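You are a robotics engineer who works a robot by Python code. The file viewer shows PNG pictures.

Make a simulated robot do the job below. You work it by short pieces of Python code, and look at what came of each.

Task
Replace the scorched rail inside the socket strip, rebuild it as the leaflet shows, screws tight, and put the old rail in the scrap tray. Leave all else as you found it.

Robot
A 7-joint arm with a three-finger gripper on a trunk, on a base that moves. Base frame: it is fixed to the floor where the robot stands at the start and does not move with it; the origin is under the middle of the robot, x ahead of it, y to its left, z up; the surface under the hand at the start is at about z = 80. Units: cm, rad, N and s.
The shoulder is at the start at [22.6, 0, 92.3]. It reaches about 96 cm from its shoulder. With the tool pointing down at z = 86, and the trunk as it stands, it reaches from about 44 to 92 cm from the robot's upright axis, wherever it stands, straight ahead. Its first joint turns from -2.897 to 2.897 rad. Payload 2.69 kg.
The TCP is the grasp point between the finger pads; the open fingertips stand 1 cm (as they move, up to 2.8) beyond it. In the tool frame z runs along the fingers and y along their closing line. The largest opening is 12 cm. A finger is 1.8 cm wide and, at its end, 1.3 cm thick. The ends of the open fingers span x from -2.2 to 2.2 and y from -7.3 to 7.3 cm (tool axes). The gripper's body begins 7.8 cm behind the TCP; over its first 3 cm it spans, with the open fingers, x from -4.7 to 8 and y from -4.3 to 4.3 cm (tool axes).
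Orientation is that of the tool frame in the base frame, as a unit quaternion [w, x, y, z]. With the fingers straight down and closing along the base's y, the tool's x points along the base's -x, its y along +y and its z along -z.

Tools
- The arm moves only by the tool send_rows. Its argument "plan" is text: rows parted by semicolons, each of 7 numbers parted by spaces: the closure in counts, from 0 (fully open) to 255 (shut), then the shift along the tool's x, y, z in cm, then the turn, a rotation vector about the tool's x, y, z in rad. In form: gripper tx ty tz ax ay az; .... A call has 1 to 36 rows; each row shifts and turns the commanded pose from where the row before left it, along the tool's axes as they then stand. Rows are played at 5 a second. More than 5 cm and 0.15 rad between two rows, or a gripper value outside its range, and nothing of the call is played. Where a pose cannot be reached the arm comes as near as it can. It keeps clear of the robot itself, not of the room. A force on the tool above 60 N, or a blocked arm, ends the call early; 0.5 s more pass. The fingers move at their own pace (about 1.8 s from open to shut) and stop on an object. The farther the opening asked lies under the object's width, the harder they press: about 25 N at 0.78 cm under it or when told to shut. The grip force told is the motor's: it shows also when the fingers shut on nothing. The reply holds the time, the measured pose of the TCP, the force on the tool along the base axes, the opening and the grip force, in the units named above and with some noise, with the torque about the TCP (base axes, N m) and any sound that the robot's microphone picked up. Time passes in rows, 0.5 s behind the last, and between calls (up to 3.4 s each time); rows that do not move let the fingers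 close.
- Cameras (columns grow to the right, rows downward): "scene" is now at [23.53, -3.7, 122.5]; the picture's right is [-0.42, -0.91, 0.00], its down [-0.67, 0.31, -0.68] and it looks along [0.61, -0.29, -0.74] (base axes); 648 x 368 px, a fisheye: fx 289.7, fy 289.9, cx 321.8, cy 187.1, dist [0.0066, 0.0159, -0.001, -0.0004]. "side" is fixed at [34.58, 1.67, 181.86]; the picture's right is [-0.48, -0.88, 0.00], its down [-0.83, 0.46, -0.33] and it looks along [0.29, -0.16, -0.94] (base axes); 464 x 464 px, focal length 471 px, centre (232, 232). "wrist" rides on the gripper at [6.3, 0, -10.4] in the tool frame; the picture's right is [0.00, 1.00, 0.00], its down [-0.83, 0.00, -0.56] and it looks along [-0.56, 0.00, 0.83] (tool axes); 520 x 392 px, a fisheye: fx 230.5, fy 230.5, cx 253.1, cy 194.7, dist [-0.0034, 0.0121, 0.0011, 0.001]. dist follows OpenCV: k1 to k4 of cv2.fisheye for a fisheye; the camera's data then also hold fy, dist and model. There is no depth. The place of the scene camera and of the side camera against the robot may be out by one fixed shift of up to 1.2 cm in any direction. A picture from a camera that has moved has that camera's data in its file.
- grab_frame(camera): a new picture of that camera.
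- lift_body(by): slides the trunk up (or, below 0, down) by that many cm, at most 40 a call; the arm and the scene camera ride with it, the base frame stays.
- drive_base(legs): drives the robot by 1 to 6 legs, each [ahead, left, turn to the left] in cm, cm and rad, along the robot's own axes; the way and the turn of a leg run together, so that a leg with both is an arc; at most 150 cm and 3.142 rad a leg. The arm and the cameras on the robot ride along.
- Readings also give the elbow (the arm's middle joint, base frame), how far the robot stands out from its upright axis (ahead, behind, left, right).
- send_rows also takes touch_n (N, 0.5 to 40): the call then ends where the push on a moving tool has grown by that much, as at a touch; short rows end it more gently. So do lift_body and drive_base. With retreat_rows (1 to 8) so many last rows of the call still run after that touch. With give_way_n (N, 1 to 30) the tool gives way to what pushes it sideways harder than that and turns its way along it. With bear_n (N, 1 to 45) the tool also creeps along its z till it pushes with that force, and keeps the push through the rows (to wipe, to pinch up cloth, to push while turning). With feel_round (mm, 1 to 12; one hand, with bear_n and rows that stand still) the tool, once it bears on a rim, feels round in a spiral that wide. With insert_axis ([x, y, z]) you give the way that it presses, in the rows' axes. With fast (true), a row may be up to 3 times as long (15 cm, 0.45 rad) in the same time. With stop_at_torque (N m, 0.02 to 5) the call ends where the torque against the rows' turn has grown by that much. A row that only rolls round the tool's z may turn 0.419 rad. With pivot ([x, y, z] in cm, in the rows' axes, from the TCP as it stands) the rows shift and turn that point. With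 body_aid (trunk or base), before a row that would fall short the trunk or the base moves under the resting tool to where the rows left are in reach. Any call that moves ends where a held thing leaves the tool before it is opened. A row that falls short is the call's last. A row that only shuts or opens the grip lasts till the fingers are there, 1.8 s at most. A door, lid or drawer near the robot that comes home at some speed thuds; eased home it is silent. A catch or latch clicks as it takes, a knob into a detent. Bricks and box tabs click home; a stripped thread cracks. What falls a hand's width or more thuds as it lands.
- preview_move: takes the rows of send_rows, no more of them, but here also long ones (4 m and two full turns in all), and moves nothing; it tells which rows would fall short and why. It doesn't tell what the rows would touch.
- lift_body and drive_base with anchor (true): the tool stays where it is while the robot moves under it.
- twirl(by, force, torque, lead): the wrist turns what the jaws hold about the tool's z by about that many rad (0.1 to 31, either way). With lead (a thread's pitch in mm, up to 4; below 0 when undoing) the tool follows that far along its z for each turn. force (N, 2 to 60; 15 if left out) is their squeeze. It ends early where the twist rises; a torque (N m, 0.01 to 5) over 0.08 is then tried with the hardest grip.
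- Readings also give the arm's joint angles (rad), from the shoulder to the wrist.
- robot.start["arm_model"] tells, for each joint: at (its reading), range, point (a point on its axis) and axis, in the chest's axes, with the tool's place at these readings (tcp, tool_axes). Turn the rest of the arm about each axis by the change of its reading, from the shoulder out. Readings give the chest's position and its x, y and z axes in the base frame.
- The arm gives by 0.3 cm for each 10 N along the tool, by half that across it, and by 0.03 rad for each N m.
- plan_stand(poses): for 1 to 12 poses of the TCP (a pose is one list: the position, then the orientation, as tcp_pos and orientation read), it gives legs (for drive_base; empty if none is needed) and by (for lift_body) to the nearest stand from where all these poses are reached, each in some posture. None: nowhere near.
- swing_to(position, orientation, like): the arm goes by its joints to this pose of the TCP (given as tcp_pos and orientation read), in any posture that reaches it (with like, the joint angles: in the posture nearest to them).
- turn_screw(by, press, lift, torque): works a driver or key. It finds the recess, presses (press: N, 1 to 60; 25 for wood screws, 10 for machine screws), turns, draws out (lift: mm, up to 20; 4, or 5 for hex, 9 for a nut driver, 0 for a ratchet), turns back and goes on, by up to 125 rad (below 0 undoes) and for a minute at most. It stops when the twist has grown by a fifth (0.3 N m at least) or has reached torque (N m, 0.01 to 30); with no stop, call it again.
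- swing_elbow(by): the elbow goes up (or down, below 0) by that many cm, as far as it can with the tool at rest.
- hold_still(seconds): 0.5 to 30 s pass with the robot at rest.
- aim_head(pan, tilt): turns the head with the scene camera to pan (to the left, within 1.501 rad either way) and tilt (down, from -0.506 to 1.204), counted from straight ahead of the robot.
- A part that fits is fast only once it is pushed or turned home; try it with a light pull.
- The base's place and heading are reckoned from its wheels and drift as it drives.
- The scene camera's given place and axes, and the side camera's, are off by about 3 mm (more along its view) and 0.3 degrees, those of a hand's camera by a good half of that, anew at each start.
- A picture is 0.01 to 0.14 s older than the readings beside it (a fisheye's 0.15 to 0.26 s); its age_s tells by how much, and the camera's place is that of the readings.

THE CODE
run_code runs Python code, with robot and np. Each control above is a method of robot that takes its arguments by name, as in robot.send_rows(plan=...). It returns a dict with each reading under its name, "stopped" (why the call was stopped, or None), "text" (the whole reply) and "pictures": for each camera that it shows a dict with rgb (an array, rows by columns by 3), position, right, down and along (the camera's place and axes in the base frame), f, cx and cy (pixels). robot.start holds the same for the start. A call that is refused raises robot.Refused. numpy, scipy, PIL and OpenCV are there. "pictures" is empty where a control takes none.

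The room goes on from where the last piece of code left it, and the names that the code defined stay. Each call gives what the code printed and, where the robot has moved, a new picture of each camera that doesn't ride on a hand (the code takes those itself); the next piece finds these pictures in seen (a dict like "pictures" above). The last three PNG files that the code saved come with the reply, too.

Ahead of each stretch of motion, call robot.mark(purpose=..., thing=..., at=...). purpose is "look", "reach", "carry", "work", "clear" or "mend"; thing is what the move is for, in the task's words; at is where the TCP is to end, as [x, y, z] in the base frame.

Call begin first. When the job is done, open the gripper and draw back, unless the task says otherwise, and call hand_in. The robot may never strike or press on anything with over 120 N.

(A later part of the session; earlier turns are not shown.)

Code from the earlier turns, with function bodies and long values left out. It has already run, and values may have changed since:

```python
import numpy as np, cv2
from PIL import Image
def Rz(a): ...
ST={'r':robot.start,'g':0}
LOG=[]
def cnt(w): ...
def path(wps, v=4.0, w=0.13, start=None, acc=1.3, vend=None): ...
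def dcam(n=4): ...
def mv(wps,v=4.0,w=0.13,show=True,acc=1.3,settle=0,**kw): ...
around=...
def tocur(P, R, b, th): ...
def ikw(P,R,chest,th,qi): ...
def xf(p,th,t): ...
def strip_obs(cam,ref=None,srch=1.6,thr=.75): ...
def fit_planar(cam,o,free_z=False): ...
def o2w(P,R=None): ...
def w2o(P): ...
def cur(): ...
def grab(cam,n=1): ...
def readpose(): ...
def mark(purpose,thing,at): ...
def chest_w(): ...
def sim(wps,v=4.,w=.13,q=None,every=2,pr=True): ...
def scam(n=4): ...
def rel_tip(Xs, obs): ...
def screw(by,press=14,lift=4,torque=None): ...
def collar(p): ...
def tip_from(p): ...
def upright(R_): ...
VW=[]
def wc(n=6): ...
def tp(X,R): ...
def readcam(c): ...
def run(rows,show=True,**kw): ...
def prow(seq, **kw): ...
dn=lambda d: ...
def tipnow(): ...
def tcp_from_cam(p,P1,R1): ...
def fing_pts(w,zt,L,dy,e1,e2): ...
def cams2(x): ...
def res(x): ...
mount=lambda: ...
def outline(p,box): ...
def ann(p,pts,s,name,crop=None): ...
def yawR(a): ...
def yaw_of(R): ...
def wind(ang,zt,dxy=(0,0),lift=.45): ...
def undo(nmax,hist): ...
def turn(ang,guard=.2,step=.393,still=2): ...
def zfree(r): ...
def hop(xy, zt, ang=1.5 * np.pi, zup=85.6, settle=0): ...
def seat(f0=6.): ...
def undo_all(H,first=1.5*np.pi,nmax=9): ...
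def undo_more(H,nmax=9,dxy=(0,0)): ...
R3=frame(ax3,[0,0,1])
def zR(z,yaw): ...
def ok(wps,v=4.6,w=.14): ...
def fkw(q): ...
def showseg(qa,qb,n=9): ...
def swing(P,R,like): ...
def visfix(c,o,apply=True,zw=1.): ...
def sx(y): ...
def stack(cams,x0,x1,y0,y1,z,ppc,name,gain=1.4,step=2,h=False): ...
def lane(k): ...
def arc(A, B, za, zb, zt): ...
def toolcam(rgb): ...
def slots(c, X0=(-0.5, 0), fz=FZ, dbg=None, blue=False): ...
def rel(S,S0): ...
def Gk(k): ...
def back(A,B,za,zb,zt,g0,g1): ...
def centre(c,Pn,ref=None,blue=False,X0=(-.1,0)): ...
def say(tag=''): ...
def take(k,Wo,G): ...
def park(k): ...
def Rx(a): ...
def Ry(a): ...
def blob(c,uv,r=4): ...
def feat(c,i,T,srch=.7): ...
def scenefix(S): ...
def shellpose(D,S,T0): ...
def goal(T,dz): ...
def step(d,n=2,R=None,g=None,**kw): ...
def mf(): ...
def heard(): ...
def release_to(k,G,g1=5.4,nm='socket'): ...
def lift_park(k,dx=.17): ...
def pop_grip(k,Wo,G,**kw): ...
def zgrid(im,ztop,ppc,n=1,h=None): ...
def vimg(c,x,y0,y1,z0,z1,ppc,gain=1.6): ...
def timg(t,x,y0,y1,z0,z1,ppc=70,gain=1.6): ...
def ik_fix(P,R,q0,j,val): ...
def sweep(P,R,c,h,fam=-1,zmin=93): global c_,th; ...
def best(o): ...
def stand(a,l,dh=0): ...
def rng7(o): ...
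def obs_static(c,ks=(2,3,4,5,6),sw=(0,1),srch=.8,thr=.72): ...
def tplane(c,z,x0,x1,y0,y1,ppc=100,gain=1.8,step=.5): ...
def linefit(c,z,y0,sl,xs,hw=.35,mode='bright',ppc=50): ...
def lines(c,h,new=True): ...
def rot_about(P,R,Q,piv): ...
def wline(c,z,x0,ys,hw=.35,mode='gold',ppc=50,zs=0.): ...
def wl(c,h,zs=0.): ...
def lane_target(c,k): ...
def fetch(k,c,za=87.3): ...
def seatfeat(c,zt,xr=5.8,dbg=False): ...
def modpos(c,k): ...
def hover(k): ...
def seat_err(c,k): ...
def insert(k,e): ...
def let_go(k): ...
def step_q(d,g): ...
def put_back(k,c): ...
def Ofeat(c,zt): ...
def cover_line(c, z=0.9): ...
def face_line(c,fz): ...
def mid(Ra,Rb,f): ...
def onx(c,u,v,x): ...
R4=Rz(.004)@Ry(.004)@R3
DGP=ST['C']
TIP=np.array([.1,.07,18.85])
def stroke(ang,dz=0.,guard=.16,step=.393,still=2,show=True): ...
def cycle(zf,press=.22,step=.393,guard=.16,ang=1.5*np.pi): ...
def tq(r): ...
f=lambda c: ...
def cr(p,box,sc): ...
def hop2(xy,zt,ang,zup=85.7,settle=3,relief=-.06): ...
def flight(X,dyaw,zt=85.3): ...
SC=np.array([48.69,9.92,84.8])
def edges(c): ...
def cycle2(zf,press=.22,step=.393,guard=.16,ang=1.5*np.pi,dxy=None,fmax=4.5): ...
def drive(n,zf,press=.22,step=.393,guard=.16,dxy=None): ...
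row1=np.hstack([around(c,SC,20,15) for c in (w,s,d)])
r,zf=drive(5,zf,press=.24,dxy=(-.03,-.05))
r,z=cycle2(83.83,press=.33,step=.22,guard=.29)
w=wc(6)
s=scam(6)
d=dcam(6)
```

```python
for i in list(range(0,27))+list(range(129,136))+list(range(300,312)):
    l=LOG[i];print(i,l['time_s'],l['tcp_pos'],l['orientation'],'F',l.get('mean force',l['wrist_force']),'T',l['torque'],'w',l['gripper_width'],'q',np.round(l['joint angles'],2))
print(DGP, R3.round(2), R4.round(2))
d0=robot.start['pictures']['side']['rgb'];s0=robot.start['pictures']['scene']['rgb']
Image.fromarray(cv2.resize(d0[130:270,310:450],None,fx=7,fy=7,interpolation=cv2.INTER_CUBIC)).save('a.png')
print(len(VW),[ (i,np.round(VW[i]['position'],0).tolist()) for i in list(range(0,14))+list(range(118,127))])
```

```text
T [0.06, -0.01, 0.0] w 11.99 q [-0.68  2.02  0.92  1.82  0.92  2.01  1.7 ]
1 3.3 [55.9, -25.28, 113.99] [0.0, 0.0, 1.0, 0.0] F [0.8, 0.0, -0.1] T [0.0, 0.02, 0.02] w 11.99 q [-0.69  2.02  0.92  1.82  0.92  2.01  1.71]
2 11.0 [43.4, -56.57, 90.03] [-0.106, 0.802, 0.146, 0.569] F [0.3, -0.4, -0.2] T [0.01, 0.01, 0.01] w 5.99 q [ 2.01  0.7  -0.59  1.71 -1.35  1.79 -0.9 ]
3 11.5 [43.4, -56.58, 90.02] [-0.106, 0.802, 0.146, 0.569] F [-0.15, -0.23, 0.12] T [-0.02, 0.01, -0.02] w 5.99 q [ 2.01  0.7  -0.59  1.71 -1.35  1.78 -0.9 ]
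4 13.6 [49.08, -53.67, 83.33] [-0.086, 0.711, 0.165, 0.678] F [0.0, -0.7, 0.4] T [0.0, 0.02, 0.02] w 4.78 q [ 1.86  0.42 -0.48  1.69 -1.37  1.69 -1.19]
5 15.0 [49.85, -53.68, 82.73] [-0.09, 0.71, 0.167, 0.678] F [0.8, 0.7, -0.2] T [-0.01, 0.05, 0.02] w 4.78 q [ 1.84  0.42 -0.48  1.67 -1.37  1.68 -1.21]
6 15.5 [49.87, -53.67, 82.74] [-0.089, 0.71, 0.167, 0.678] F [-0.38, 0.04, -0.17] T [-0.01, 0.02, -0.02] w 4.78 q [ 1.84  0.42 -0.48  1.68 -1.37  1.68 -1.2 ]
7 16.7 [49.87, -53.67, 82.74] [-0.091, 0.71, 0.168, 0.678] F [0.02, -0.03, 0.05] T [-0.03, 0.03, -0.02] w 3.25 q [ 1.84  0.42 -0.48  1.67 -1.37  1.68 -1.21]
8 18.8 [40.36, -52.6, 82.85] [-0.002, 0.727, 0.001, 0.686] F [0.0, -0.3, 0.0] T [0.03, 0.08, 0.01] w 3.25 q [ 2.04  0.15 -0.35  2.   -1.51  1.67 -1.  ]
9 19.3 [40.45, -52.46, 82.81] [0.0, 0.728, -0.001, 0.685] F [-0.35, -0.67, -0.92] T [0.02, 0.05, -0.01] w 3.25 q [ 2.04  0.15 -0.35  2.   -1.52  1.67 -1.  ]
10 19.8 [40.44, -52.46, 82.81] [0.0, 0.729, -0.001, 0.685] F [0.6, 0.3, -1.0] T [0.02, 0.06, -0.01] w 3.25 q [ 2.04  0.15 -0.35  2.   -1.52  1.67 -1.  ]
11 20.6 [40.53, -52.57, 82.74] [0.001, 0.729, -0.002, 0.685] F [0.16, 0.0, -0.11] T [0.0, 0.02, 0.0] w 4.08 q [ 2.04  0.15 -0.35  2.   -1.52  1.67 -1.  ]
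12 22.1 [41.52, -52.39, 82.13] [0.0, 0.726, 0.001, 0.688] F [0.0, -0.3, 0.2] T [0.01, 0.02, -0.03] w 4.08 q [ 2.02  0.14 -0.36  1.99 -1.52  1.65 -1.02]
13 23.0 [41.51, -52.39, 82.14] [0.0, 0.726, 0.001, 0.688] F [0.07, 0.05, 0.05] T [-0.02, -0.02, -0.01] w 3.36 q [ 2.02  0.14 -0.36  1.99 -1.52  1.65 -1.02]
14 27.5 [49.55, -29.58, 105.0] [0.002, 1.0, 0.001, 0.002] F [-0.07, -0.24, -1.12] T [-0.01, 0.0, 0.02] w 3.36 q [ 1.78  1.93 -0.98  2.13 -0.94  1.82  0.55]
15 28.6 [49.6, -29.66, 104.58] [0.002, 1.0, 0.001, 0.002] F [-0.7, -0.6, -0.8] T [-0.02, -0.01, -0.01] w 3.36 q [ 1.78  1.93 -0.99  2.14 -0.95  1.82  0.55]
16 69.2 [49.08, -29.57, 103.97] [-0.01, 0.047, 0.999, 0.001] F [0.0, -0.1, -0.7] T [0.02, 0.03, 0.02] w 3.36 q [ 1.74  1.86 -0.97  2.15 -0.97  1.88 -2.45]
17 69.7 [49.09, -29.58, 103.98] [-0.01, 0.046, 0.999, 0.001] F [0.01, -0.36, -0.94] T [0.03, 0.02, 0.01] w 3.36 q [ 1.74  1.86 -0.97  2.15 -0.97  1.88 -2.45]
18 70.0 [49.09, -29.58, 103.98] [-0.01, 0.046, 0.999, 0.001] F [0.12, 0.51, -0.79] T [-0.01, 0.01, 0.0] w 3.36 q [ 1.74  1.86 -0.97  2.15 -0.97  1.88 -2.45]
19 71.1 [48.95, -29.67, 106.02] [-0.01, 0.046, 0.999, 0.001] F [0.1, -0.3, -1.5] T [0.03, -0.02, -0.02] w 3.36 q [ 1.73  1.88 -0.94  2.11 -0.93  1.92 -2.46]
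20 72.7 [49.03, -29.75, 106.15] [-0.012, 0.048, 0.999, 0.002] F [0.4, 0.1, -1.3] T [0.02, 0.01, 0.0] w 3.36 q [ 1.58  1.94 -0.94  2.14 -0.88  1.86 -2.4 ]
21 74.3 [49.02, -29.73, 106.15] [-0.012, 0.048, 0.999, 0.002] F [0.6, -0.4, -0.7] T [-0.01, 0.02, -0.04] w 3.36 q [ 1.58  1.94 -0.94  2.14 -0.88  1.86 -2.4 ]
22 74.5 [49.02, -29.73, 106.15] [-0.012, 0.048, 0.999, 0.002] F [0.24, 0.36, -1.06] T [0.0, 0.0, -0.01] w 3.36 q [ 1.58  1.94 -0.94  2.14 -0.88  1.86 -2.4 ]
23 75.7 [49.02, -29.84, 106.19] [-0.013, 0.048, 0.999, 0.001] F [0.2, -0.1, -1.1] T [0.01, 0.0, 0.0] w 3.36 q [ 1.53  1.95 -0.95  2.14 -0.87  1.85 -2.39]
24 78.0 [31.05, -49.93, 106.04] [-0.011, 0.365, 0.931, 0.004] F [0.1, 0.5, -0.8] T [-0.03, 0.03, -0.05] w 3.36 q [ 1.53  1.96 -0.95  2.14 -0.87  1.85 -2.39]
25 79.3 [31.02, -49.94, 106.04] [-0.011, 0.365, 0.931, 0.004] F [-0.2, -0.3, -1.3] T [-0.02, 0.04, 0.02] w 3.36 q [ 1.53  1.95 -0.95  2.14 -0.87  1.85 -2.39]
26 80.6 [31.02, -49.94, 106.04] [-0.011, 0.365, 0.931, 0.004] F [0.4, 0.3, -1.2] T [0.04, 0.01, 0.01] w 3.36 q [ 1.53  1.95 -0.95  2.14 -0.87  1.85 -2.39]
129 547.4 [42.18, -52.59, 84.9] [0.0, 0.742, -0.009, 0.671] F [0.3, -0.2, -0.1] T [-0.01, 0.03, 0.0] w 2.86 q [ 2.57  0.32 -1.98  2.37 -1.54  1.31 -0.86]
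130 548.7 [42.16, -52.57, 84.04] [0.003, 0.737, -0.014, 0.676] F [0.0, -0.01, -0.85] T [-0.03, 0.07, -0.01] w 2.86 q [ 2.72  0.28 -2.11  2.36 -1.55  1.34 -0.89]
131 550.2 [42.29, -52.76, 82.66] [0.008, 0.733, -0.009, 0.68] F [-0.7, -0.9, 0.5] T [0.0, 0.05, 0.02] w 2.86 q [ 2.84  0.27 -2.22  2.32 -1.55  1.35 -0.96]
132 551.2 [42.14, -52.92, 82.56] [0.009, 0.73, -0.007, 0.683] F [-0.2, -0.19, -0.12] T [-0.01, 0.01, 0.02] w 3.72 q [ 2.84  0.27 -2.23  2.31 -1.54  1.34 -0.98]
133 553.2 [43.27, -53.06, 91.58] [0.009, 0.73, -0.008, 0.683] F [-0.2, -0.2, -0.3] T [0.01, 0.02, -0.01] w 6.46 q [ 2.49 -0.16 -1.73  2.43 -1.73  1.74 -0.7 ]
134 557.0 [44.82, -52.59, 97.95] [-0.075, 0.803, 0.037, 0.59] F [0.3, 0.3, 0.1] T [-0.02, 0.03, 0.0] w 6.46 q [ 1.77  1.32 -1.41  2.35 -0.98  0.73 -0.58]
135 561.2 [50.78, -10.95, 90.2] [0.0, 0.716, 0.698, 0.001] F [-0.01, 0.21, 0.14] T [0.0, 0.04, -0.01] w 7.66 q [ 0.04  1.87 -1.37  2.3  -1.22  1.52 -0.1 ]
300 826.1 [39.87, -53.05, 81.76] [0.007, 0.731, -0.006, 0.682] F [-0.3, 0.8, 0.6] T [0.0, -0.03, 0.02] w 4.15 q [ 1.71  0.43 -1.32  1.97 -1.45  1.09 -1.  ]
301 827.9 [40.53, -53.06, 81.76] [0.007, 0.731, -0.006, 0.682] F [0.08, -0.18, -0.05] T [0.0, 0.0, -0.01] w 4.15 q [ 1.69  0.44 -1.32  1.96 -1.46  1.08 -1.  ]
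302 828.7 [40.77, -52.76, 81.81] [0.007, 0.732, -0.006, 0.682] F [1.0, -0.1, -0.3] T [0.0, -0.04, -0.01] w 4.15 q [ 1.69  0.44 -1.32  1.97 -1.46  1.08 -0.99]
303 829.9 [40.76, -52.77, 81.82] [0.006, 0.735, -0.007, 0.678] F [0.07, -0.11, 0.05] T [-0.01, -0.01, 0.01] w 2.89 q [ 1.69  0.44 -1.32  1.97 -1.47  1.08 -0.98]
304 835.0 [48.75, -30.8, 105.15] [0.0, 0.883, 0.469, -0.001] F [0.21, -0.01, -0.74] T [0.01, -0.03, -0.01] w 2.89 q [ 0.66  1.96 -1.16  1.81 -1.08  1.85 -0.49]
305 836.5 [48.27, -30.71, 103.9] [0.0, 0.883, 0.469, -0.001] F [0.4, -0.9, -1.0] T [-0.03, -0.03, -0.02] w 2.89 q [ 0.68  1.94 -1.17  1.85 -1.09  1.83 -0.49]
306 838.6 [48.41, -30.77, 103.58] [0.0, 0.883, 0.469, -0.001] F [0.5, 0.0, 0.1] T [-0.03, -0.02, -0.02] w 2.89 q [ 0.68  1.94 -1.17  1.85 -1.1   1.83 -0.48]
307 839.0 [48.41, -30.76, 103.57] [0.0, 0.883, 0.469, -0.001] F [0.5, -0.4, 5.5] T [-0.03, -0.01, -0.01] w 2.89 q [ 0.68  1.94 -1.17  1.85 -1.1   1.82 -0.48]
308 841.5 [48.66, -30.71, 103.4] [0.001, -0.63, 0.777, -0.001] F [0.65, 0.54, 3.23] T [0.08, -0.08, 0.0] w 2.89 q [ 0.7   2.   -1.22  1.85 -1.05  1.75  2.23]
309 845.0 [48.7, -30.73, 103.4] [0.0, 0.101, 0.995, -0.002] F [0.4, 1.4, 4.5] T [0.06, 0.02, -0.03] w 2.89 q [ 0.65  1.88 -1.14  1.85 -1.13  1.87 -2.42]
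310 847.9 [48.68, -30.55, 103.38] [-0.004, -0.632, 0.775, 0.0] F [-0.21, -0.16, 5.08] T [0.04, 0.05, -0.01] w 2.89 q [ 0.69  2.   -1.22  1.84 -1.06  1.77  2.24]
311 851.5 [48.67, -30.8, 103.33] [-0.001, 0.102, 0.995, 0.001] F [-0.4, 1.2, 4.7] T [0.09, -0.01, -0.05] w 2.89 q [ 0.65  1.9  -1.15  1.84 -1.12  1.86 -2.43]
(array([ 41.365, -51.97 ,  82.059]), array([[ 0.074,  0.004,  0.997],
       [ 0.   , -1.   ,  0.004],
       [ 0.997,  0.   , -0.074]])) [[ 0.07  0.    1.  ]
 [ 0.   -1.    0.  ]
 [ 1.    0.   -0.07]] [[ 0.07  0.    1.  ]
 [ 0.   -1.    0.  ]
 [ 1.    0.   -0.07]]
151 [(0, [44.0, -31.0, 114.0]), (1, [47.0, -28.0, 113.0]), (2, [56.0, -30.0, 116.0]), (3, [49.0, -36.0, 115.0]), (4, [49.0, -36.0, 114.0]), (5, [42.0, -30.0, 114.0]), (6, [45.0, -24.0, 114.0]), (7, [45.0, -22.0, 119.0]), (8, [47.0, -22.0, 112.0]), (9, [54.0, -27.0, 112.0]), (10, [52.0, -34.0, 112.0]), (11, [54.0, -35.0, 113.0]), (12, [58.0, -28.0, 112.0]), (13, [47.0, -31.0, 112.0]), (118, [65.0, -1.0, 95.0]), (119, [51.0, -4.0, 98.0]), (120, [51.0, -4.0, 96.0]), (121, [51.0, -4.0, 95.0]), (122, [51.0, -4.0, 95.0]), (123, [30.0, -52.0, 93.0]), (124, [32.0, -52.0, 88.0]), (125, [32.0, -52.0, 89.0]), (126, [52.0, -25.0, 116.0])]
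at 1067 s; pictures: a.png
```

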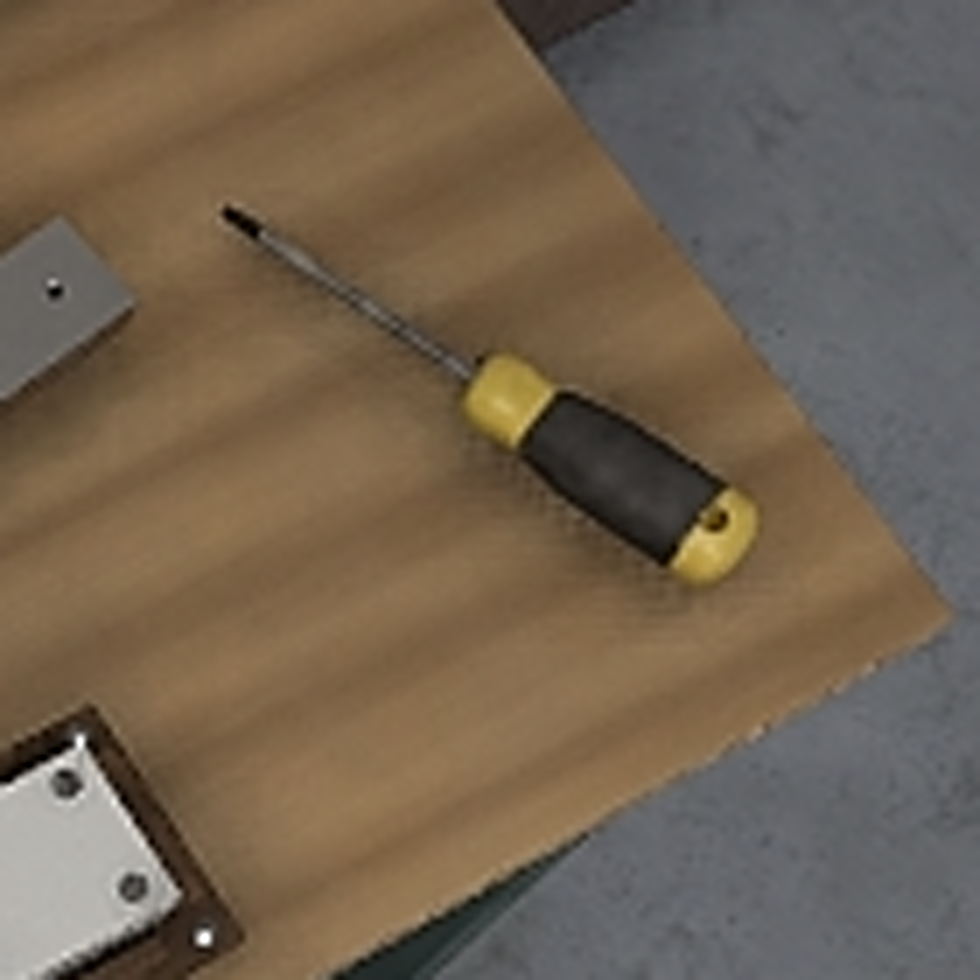

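```python
Image.fromarray(np.hstack([cv2.resize(VW[i]['rgb'][60:330,170:340],None,fx=3.4,fy=3.4,interpolation=cv2.INTER_CUBIC) for i in (123,124,125)])).save('a.png')
# side pictures kept in globals
cands=[k for k,v in globals().items() if isinstance(v,dict) and 'rgb' in v]
print([(k,globals()[k]['rgb'].shape[:2],np.round(globals()[k]['position'],0).tolist()) for k in cands])
```

```text
[('w', (392, 520), [48.0, 16.0, 113.0]), ('pw', (392, 520), [50.0, -13.0, 114.0]), ('W0', (392, 520), [50.0, -13.0, 114.0]), ('c', (392, 520), [56.0, 6.0, 114.0]), ('d3', (464, 464), [34.0, 2.0, 181.0]), ('s2', (368, 648), [14.0, -9.0, 132.0]), ('w2', (392, 520), [48.0, -35.0, 113.0]), ('S0c', (368, 648), [21.0, -20.0, 133.0]), ('D0c', (464, 464), [34.0, 2.0, 181.0]), ('s', (368, 648), [14.0, -9.0, 132.0]), ('W1', (392, 520), [50.0, -26.0, 114.0]), ('W2', (392, 520), [50.0, -25.0, 124.0]), ('S2', (368, 648), [24.0, -16.0, 133.0]), ('W3', (392, 520), [36.0, -59.0, 99.0]), ('S3', (368, 648), [24.0, -16.0, 133.0]), ('D3', (464, 464), [35.0, 2.0, 182.0]), ('TC', (392, 520), [6.0, 0.0, -10.0]), ('D3c', (464, 464), [34.0, 2.0, 181.0]), ('S3c', (368, 648), [23.0, -16.0, 133.0]), ('W4', (392, 520), [36.0, -59.0, 99.0]), ('W5', (392, 520), [36.0, -59.0, 99.0]), ('S5', (368, 648), [24.0, -16.0, 133.0]), ('S5c', (368, 648), [23.0, -16.0, 133.0]), ('W6', (392, 520), [40.0, -57.0, 90.0]), ('W7', (392, 520), [40.0, -57.0, 90.0]), ('W8', (392, 520), [30.0, -53.0, 90.0]), ('S8', (368, 648), [23.0, -16.0, 133.0]), ('D8', (464, 464), [34.0, 2.0, 181.0]), ('W9', (392, 520), [31.0, -53.0, 89.0]), ('W10', (392, 520), [31.0, -53.0, 89.0]), ('S10', (368, 648), [23.0, -16.0, 133.0]), ('D10', (464, 464), [34.0, 2.0, 181.0]), ('Wc', (392, 520), [48.0, -35.0, 114.0]), ('Sc', (368, 648), [21.0, -20.0, 133.0]), ('Dc',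 (464, 464), [34.0, 2.0, 181.0]), ('d', (464, 464), [34.0, 2.0, 181.0]), ('REF', (392, 520), [50.0, -13.0, 114.0]), ('Wr', (392, 520), [50.0, -4.0, 101.0]), ('Sraw', (368, 648), [21.0, -20.0, 132.0]), ('S_', (368, 648), [21.0, -20.0, 132.0]), ('W2c', (392, 520), [56.0, -30.0, 115.0]), ('Wn', (392, 520), [45.0, -24.0, 114.0]), ('Dref', (464, 464), [34.0, 2.0, 181.0]), ('Wv', (392, 520), [45.0, -25.0, 114.0]), ('Dv', (464, 464), [34.0, 2.0, 181.0]), ('Sv', (368, 648), [14.0, -9.0, 132.0]), ('MOUNT0', (392, 520), [6.0, -0.0, -10.0]), ('m_', (392, 520), [6.0, 0.0, -10.0]), ('WG', (392, 520), [47.0, -22.0, 112.0]), ('WCOV', (392, 520), [51.0, -4.0, 95.0]), ('WCOV2', (392, 520), [51.0, -4.0, 95.0]), ('Wh', (392, 520), [51.0, 4.0, 98.0]), ('WCOV3', (392, 520), [51.0, -4.0, 97.0]), ('WREL', (392, 520), [65.0, -1.0, 95.0]), ('WREL2', (392, 520), [65.0, -1.0, 95.0]), ('WS0', (392, 520), [51.0, 4.0, 100.0]), ('Wo', (392, 520), [58.0, 9.0, 94.0]), ('Wg', (392, 520), [50.0, -4.0, 96.0]), ('S1', (368, 648), [13.0, -9.0, 132.0]), ('ta', (392, 520), [6.0, 0.0, -10.0]), ('tb', (392, 520), [6.0, 0.0, -10.0]), ('c1', (392, 520), [58.0, 9.0, 94.0]), ('c2', (392, 520), [65.0, -1.0, 95.0]), ('t2', (392, 520), [6.0, 0.0, -10.0]), ('ref', (392, 520), [58.0, -12.0, 95.0]), ('WT0', (392, 520), [49.0, -5.0, 96.0]), ('WT1', (392, 520), [50.0, -5.0, 96.0]), ('WT2', (392, 520), [50.0, -5.0, 96.0]), ('WN0', (392, 520), [71.0, 1.0, 95.0]), ('WN1', (392, 520), [71.0, 1.0, 95.0]), ('WN3', (392, 520), [49.0, -5.0, 96.0]), ('Wa', (392, 520), [51.0, -20.0, 96.0]), ('refc', (392, 520), [65.0, -1.0, 95.0]), ('WC0', (392, 520), [65.0, -1.0, 95.0]), ('WCOVend', (392, 520), [51.0, -4.0, 95.0]), ('WD0', (392, 520), [30.0, -52.0, 93.0]), ('Wr_', (392, 520), [30.0, -52.0, 93.0]), ('H0', (392, 520), [57.0, 7.0, 112.0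]), ('Wf', (392, 520), [52.0, -25.0, 115.0]), ('d2', (464, 464), [34.0, 2.0, 181.0]), ('w3', (392, 520), [54.0, -27.0, 113.0]), ('s3', (368, 648), [13.0, -9.0, 132.0]), ('w4', (392, 520), [54.0, -28.0, 113.0]), ('s4', (368, 648), [13.0, -9.0, 132.0]), ('d4', (464, 464), [34.0, 2.0, 181.0]), ('w5', (392, 520), [55.0, -30.0, 113.0]), ('w6', (392, 520), [53.0, -33.0, 113.0])]
at 1067 s; pictures: a.png
```

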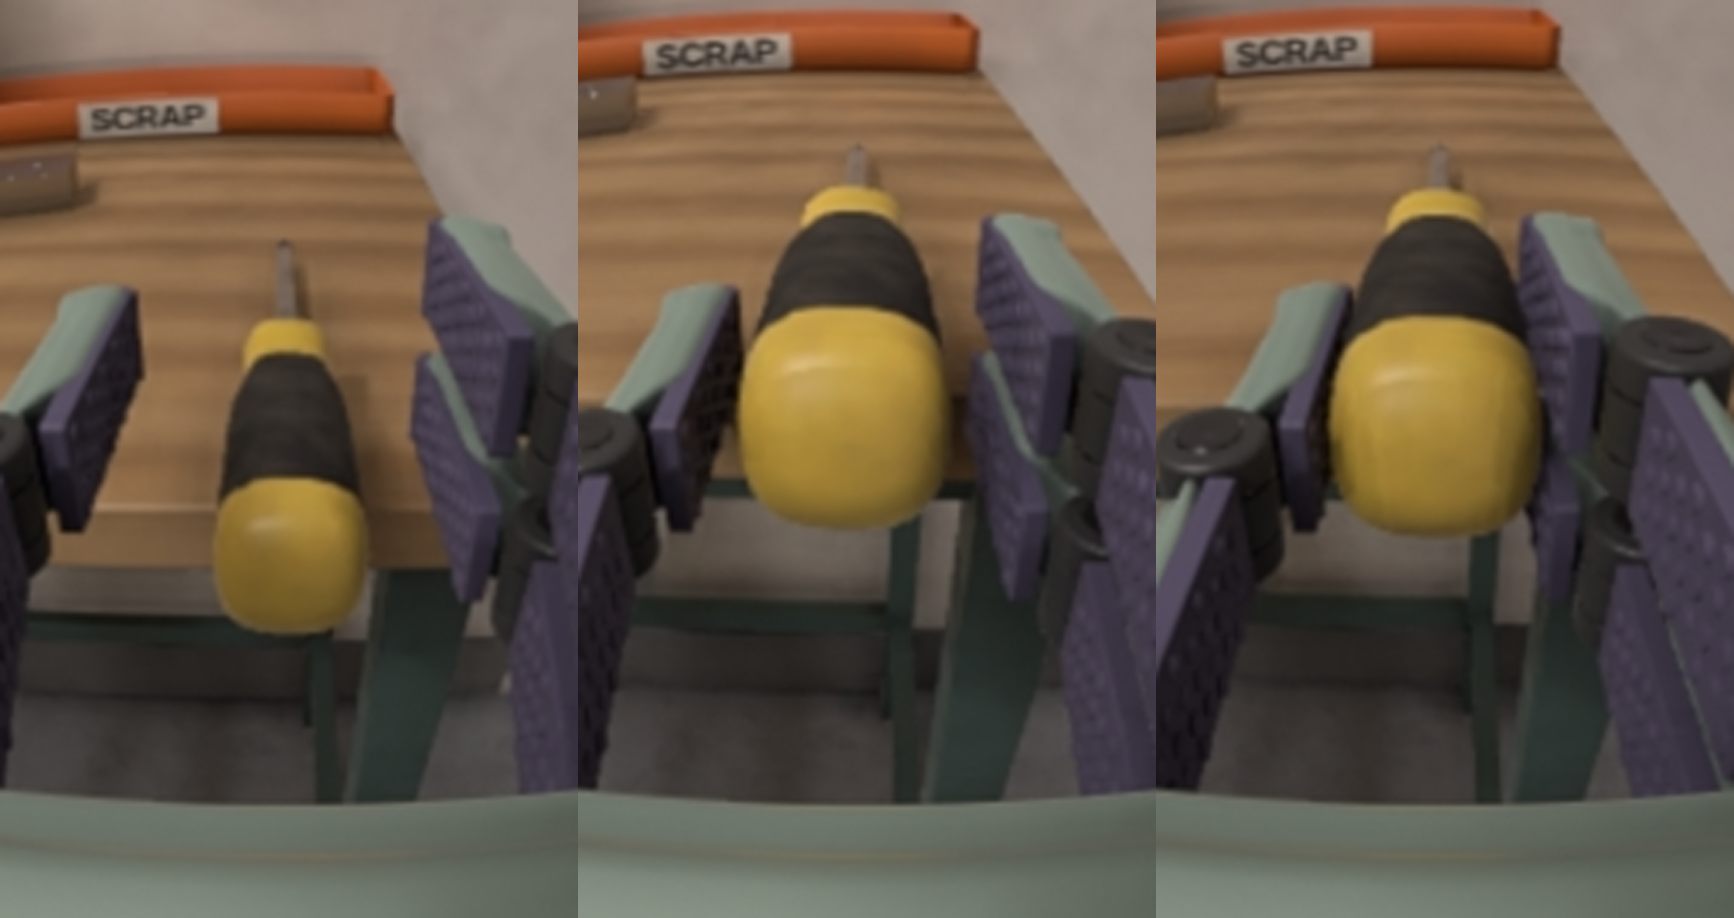

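```python
P,R=ST['C'];y0=np.arctan2(R[1,0],R[0,0]);print(P,y0)
PIT=np.pi/2-.06
Rf=lambda fy,fp:Ry(-fp*PIT)@yawR(y0+fy*(-np.pi/2-y0))
Ra=Rf(1,1);print(Ra.round(3))
PE=np.array([41.15,-52.,81.72])
W=[(P+[0,0,1.8],Rf(0,0)),(np.array([48.3,3,107.]),Rf(.12,.02)),(np.array([47,-12,107.]),Rf(.35,.15)),(np.array([44.5,-28,103.5]),Rf(.58,.38)),(np.array([42,-42,96.]),Rf(.8,.68)),(np.array([41.1,-50.5,88.5]),Rf(.96,.93)),(PE+[0,0,3.],Ra),(PE+[0,0,1.],Ra)]
q,mt=sim(W,v=4.2,w=.14,every=2);print(mt,ok(W))
poses,_=path(W,4.2,.14,ST['C'])
for p_,r_ in poses[::2]: print('tip',(p_+r_@TIP).round(1),'cam',(p_+r_@[8,0,-10.4]).round(1))
print([cnt(x) for x in (4.5,5,6,7)])
```

```text
[ 48.568   9.792 103.011] 1.6438686625233803
[[-0.    -0.06   0.998]
 [-1.     0.     0.   ]
 [-0.    -0.998 -0.06 ]]
[-0.27  2.02 -1.23  1.8  -1.05  1.77 -0.23] e 0.00 elbow [ 40. -24. 119.] tcp [ 48.6   9.8 104.1]
[-0.21  2.06 -1.19  1.8  -1.01  1.78 -0.11] e 0.00 elbow [ 38. -26. 120.] tcp [ 48.5   7.7 106.3]
[-0.01  2.08 -1.12  1.88 -0.98  1.76  0.07] e 0.00 elbow [ 35. -31. 121.] tcp [ 48.2   1.9 107. ]
[ 0.19  2.06 -1.05  1.99 -1.    1.72  0.25] e 0.00 elbow [ 30. -35. 121.] tcp [ 47.9  -3.4 107. ]
[ 0.38  2.04 -0.99  2.07 -1.03  1.69  0.41] e 0.00 elbow [ 25. -39. 120.] tcp [ 47.3  -8.8 107. ]
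[ 0.57  1.98 -0.93  2.14 -1.08  1.65  0.55] e 0.00 elbow [ 20. -42. 119.] tcp [ 46.7 -14.2 106.9]
[ 0.77  1.87 -0.88  2.23 -1.16  1.59  0.66] e 0.00 elbow [ 14. -45. 115.] tcp [ 45.9 -19.7 106. ]
[ 0.94  1.75 -0.88  2.31 -1.26  1.52  0.78] e 0.00 elbow [  7. -46. 111.] tcp [ 45.  -25.  104.5]
[ 1.09  1.6  -0.91  2.37 -1.37  1.44  0.86] e 0.00 elbow [  2. -46. 106.] tcp [ 44.1 -30.  102.8]
[ 1.24  1.41 -0.97  2.39 -1.47  1.35  0.89] e 0.00 elbow [ -3. -45.  98.] tcp [ 43.2 -34.8 100.5]
[ 1.37  1.21 -1.06  2.39 -1.57  1.25  0.91] e 0.00 elbow [ -6. -41.  91.] tcp [ 42.4 -39.2  97.9]
[ 1.47  1.01 -1.15  2.35 -1.63  1.16  0.91] e 0.00 elbow [ -7. -37.  84.] tcp [ 41.8 -43.4  95.1]
[ 1.55  0.82 -1.21  2.24 -1.58  1.09  0.83] e 0.00 elbow [ -6. -33.  79.] tcp [ 41.3 -47.2  92.2]
[ 1.62  0.63 -1.27  2.12 -1.52  1.03  0.76] e 0.00 elbow [ -4. -28.  74.] tcp [ 41.1 -50.5  88.5]
[ 1.68  0.48 -1.31  2.   -1.44  1.04  0.63] e 0.00 elbow [ -1. -25.  71.] tcp [ 41.2 -52.   83.8]
[ 1.69  0.46 -1.33  1.99 -1.45  1.05  0.6 ] e 0.00 elbow [ -1. -24.  70.] tcp [ 41.2 -52.   82.7]
38.99847488731732 True
tip [48.7  9.9 85.2] cam [ 47.9  17.8 114.5]
tip [48.8  7.8 87.5] cam [ 49.2  15.6 116.8]
tip [49.2  2.1 88.2] cam [ 50.7   9.3 117.6]
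tip [50.1 -3.  88.3] cam [ 51.4   2.9 118. ]
tip [50.9 -8.6 88.5] cam [ 51.5  -3.9 118.4]
tip [ 51.9 -13.9  88.8] cam [ 51.  -11.1 118.9]
tip [ 53.2 -19.1  88.6] cam [ 49.2 -18.6 118.6]
tip [ 54.2 -24.7  88. ] cam [ 46.9 -25.8 117.4]
tip [ 55.4 -29.8  87.6] cam [ 44.2 -32.7 115.6]
tip [ 56.6 -34.1  87.2] cam [ 40.9 -39.3 112.6]
tip [ 57.6 -38.9  86.6] cam [ 37.6 -45.1 108.5]
tip [ 58.5 -43.3  86.2] cam [ 34.7 -50.2 103.7]
tip [ 59.2 -46.9  86.1] cam [ 32.5 -55.   98.1]
tip [ 59.7 -50.6  85.3] cam [ 31.  -58.4  91.2]
tip [ 60.  -52.1  82.6] cam [ 30.8 -60.   84.4]
[159, 149, 128, 106]
at 1067 s; pictures: scene, side
```

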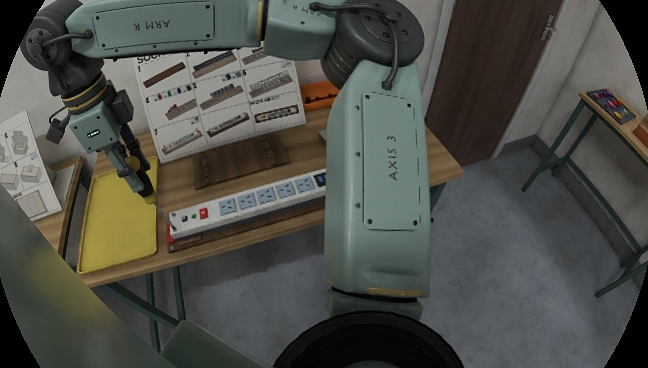

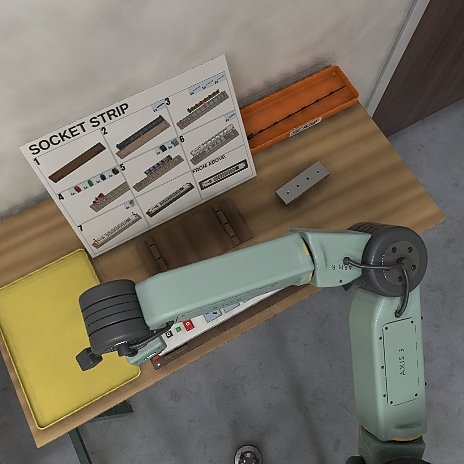

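```python
mark('carry','screwdriver',PE)
r=mv(W,v=4.2,w=.14,settle=3)
w=wc(6);s=scam(6);d=dcam(6)
P,R=readpose();print(P,(P+R@TIP).round(2))
Image.fromarray(cv2.resize(w['rgb'],None,fx=3,fy=3,interpolation=cv2.INTER_CUBIC)).save('a.png')
X=np.array([46,-52,81.])
E=[np.array([44.1,y,80.06]) for y in (-48,-52,-56)]
Image.fromarray(np.hstack([around(s,X,55,8,marks=E),around(d,X,55,8,marks=E)])).save('b.png')
```

```text
t 1073.6 tcp [40.72, -52.81, 82.67] q [0.477, -0.51, 0.52, -0.492] F [0.1, 0.9, -0.4] T [0.01, 0.07, 0.01] w 2.89 gf 25.3 stop: None
    mean force: [0.01, 0.44, -0.87]
    joint angles: [1.682, 0.443, -1.309, 1.995, -1.47, 1.066, 0.607]
    joints allow a turn about the tool's z of: [2.443, -3.491]
    stops so far: 1, the hardest at 64 N
    resid [ 0.25  0.08 -0.02] [-6.3  2.3 -1.7]
[ 41.404 -51.921  82.698] [ 60.21 -52.06  81.46]
crop (384, 115) 8
crop (360, 170) 8
at 1074 s; pictures: scene, side, a.png, b.png
```

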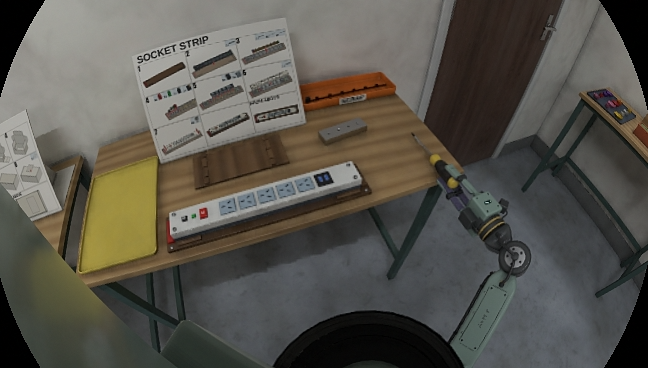

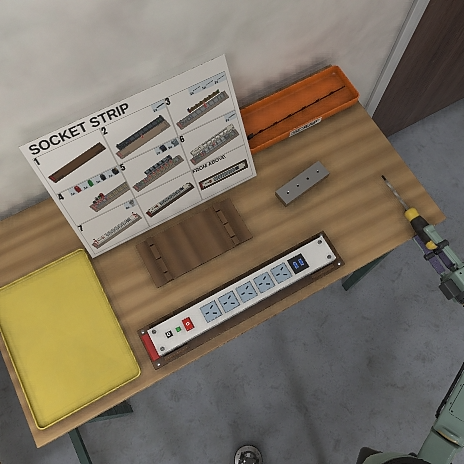

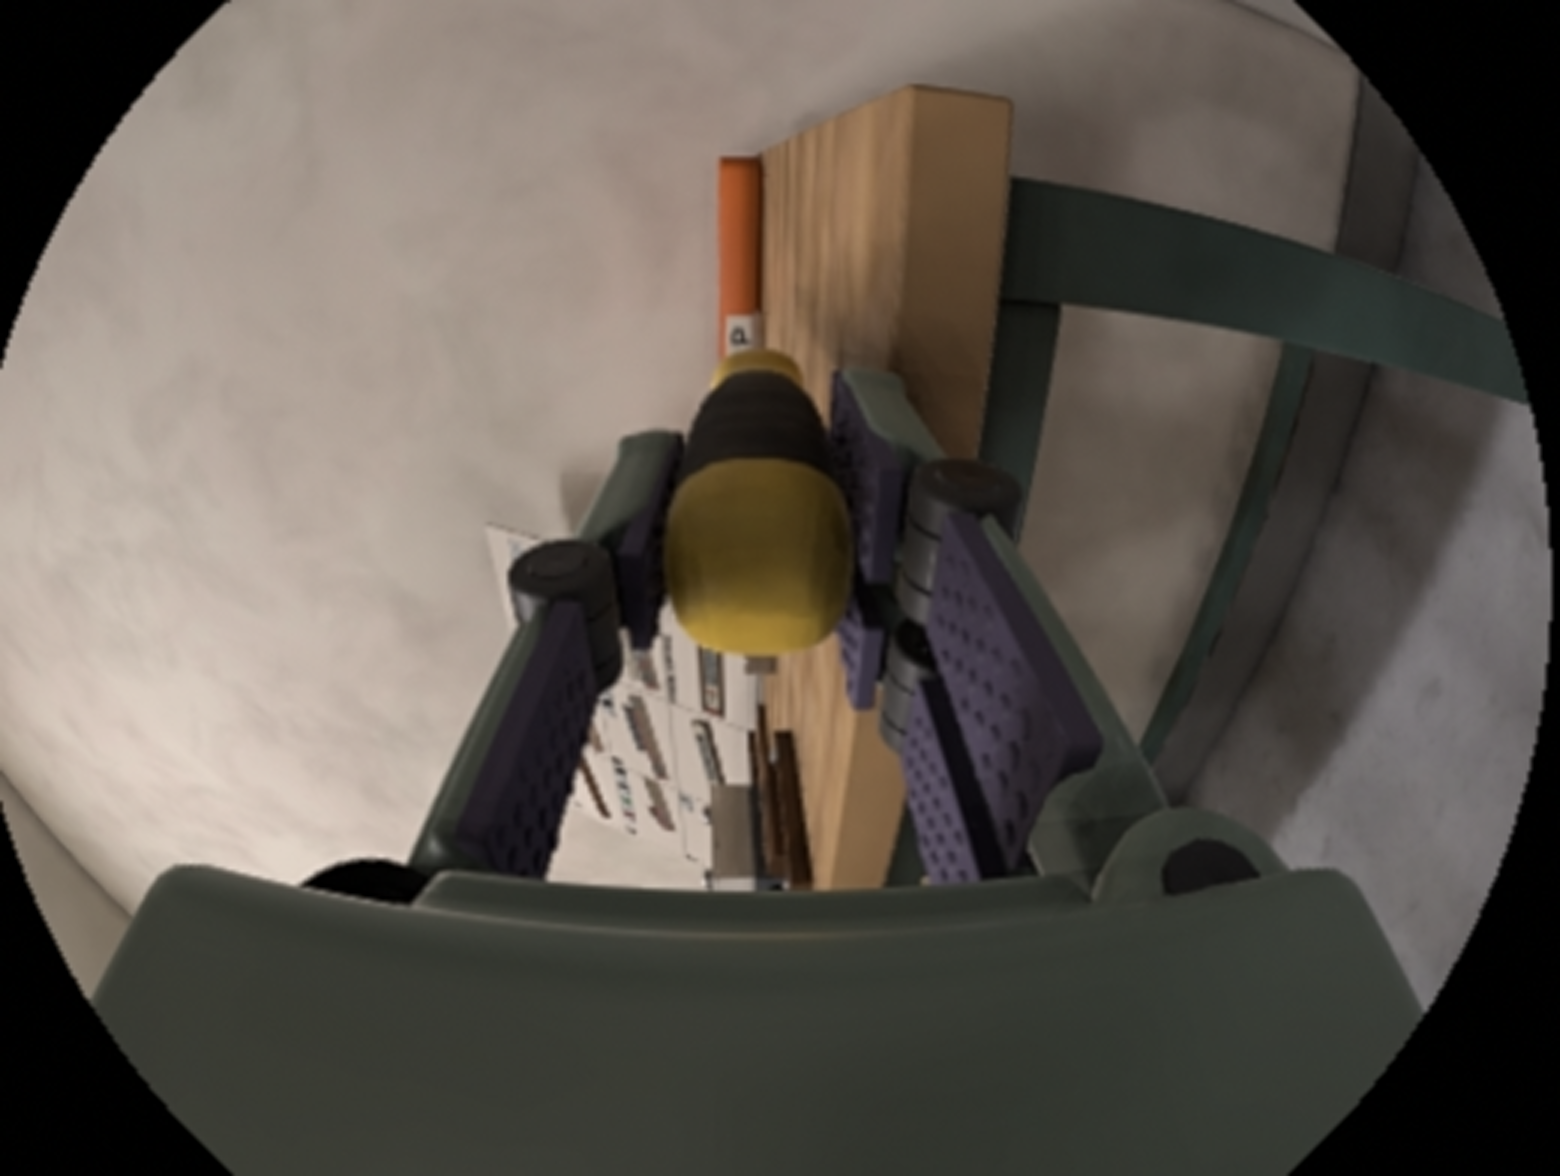

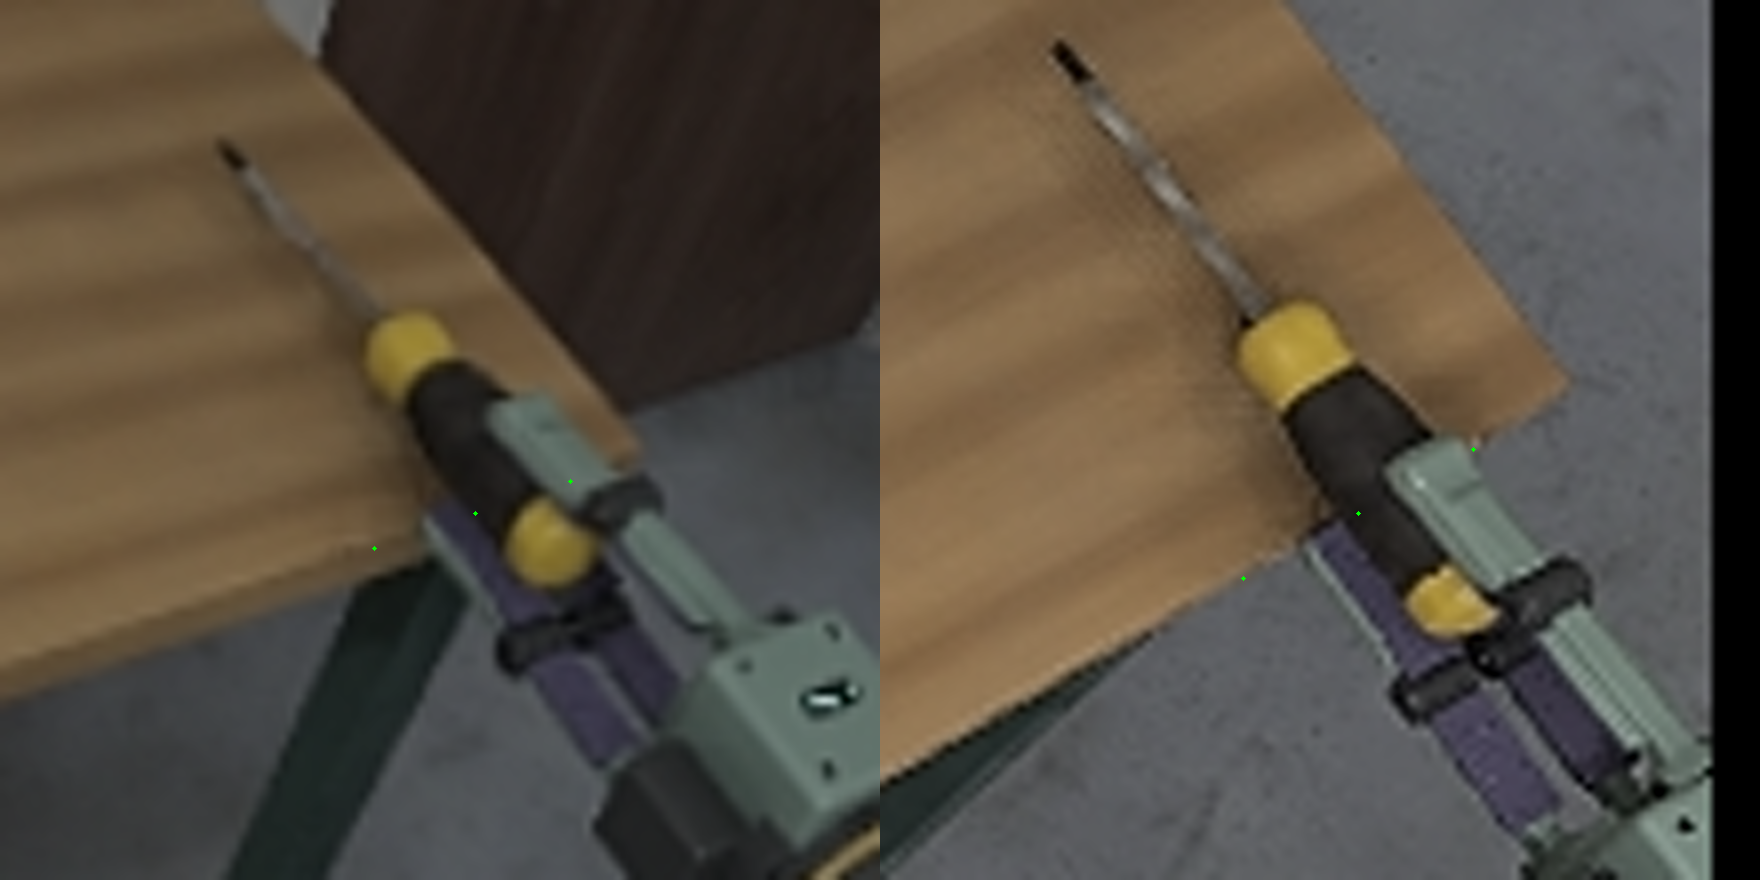

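```python
P,R=ST['C']
r=mv([(P+[-.3,0,-.35],R),(P+[-.3,0,-1.25],R)],v=.22,w=.1,touch_n=1.5,settle=0)
print(readpose()[0])
w=wc(4);Image.fromarray(cv2.resize(w['rgb'][40:260,150:380],None,fx=5,fy=5,interpolation=cv2.INTER_CUBIC)).save('a.png')
```

```text
t 1076.0 tcp [40.33, -52.73, 81.72] q [0.477, -0.509, 0.52, -0.493] F [-0.1, -0.1, 0.1] T [0.01, 0.0, -0.02] w 2.89 gf 25.2 stop: stopped in row 9: the force on the tool changed by as much as was asked; the commanded pose now lies on the row's line, as far along as the tool got
    joint angles: [1.702, 0.412, -1.312, 1.977, -1.471, 1.093, 0.572]
    joints allow a turn about the tool's z of: [2.443, -3.491]
    stops so far: 1, the hardest at 64 N
    stopped in row 9: the force on the tool changed by as much as was asked; the commanded pose now lies on the row's line, as far along as the tool got
[ 41.035 -51.943  81.767]
at 1076 s; pictures: scene, side, a.png
```

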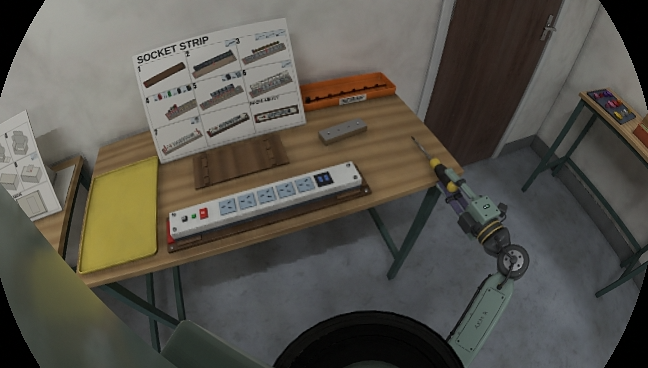

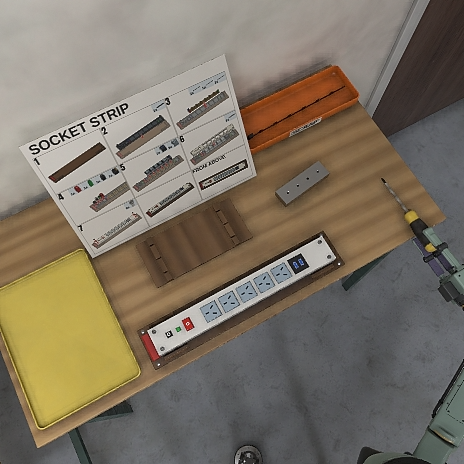

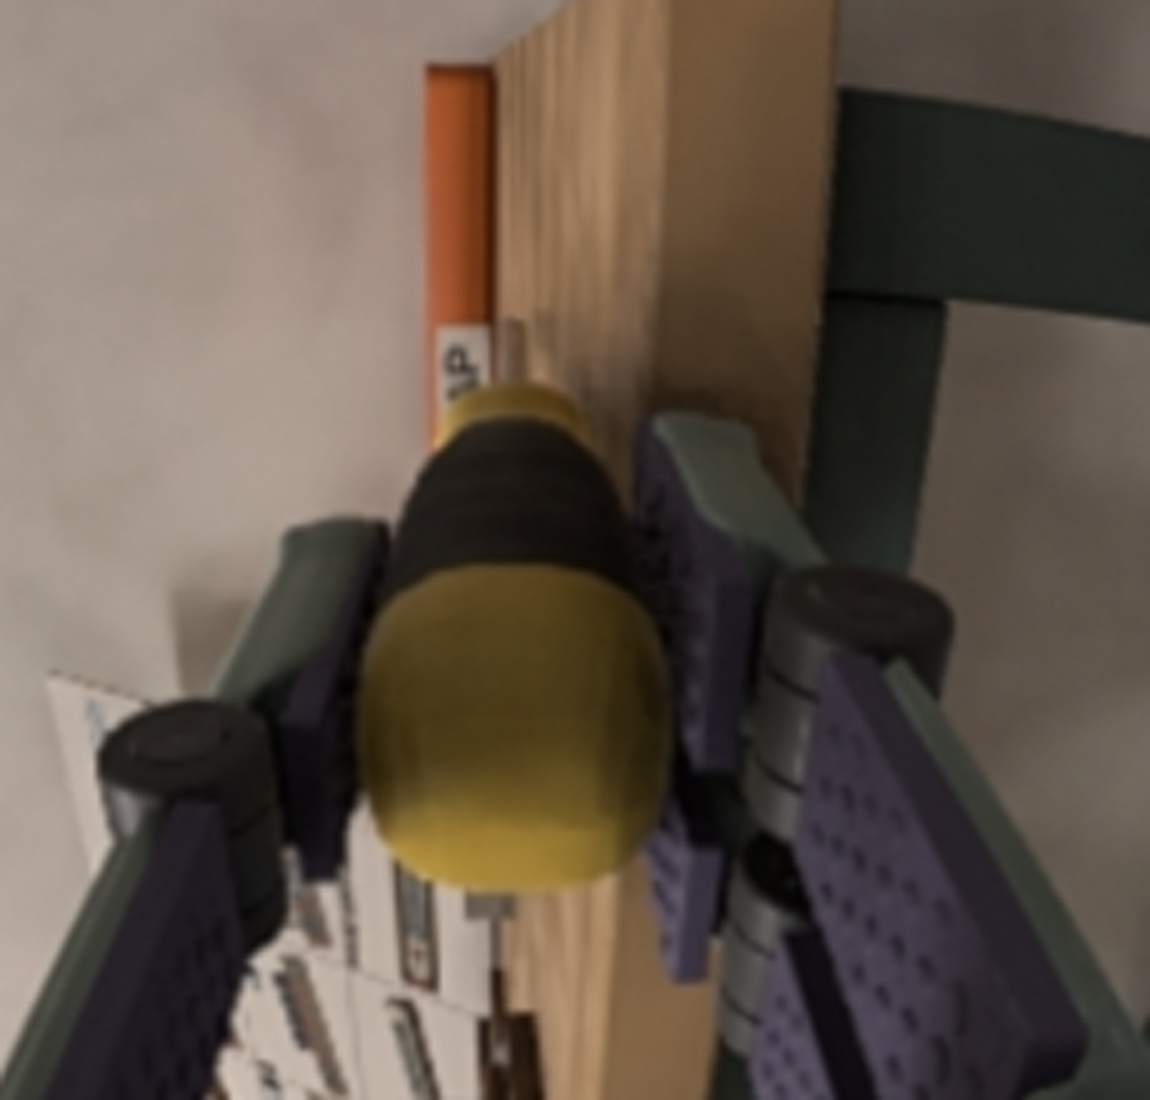

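```python
P,R=ST['C'];Rb=yawR(0.)
HE=np.array([39.55,-51.97,81.85]);PG=np.array([45.1,-51.98,83.1])
g6=cnt(6)
W=[(P+[-2.5,0,.1],R,g6),(P+[-4.8,0,1.2],mid(R,Rb,.03),g6),(np.array([36.8,-52,87.3]),mid(R,Rb,.28),g6),(np.array([41,-52,89.8]),mid(R,Rb,.68),g6),(PG+[-.2,0,5.],mid(R,Rb,.97),g6),(PG+[0,0,3.4],Rb,g6)]
def clear(W,wd=6.):
    poses,_=path(W,4.,.14,ST['C'])
    pts=np.array([[x,sg*y,z] for x in (-2.2,-1,0,1,2.2) for sg in (1,-1) for y in (wd/2,wd/2+1.5) for z in (2.7,1.5,0,-2,-4,-6)]+[[x,y,-7.8] for x in (-4.7,0,8) for y in (-4.3,0,4.3)])
    out=[]
    for p_,r_ in poses:
        Q=p_+pts@r_.T;u=np.clip(Q[:,0],HE[0],HE[0]+10);dr=np.hypot(Q[:,1]-HE[1],Q[:,2]-(HE[2]-.06*(u-HE[0])))-1.7
        dh=np.hypot(np.maximum(dr,0),Q[:,0]-u).min();dt=np.hypot(np.maximum(44.1-Q[:,0],0),np.maximum(Q[:,2]-80.06,0)).min();out.append((round(dh,1),round(dt,1)))
    return out
print(clear(W));q,mt=sim(W,v=4,w=.14,every=3);good=ok(W);print(good)
```

```text
[(np.float64(1.3), np.float64(1.5)), (np.float64(1.3), np.float64(3.7)), (np.float64(1.0), np.float64(5.4)), (np.float64(1.0), np.float64(5.6)), (np.float64(1.0), np.float64(5.8)), (np.float64(1.0), np.float64(6.0)), (np.float64(1.3), np.float64(6.2)), (np.float64(1.4), np.float64(6.3)), (np.float64(1.6), np.float64(6.3)), (np.float64(1.7), np.float64(6.3)), (np.float64(1.9), np.float64(6.3)), (np.float64(2.0), np.float64(6.3)), (np.float64(2.2), np.float64(6.3)), (np.float64(2.5), np.float64(6.1)), (np.float64(2.8), np.float64(5.9)), (np.float64(2.9), np.float64(5.7)), (np.float64(2.9), np.float64(5.3)), (np.float64(2.5), np.float64(4.6)), (np.float64(2.0), np.float64(3.7))]
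[ 1.74  0.4  -1.32  1.99 -1.47  1.12  0.57] e 0.00 elbow [  0. -23.  69.] tcp [ 40.1 -51.9  81.8]
[ 1.67  0.62 -1.22  1.98 -1.35  1.25  0.53] e 0.00 elbow [ -4. -28.  74.] tcp [ 36.3 -52.   84.8]
[ 1.47  0.91 -1.13  1.9  -1.29  1.39  0.44] e 0.00 elbow [ -6. -36.  81.] tcp [ 36.9 -52.   87.6]
[ 1.3   1.15 -1.12  1.81 -1.3   1.53  0.33] e 0.00 elbow [ -3. -42.  89.] tcp [ 38.8 -52.   89.2]
[ 1.13  1.35 -1.16  1.73 -1.36  1.67  0.2 ] e 0.00 elbow [  1. -46.  96.] tcp [ 41.2 -52.   89.8]
[ 0.96  1.51 -1.26  1.66 -1.48  1.77  0.05] e 0.00 elbow [  7. -47. 101.] tcp [ 44. -52.  89.]
[ 0.88  1.55 -1.35  1.66 -1.57  1.79 -0.03] e 0.00 elbow [ 10. -47. 102.] tcp [ 45.1 -52.   86.5]
True
at 1076 s; pictures: scene, side
```

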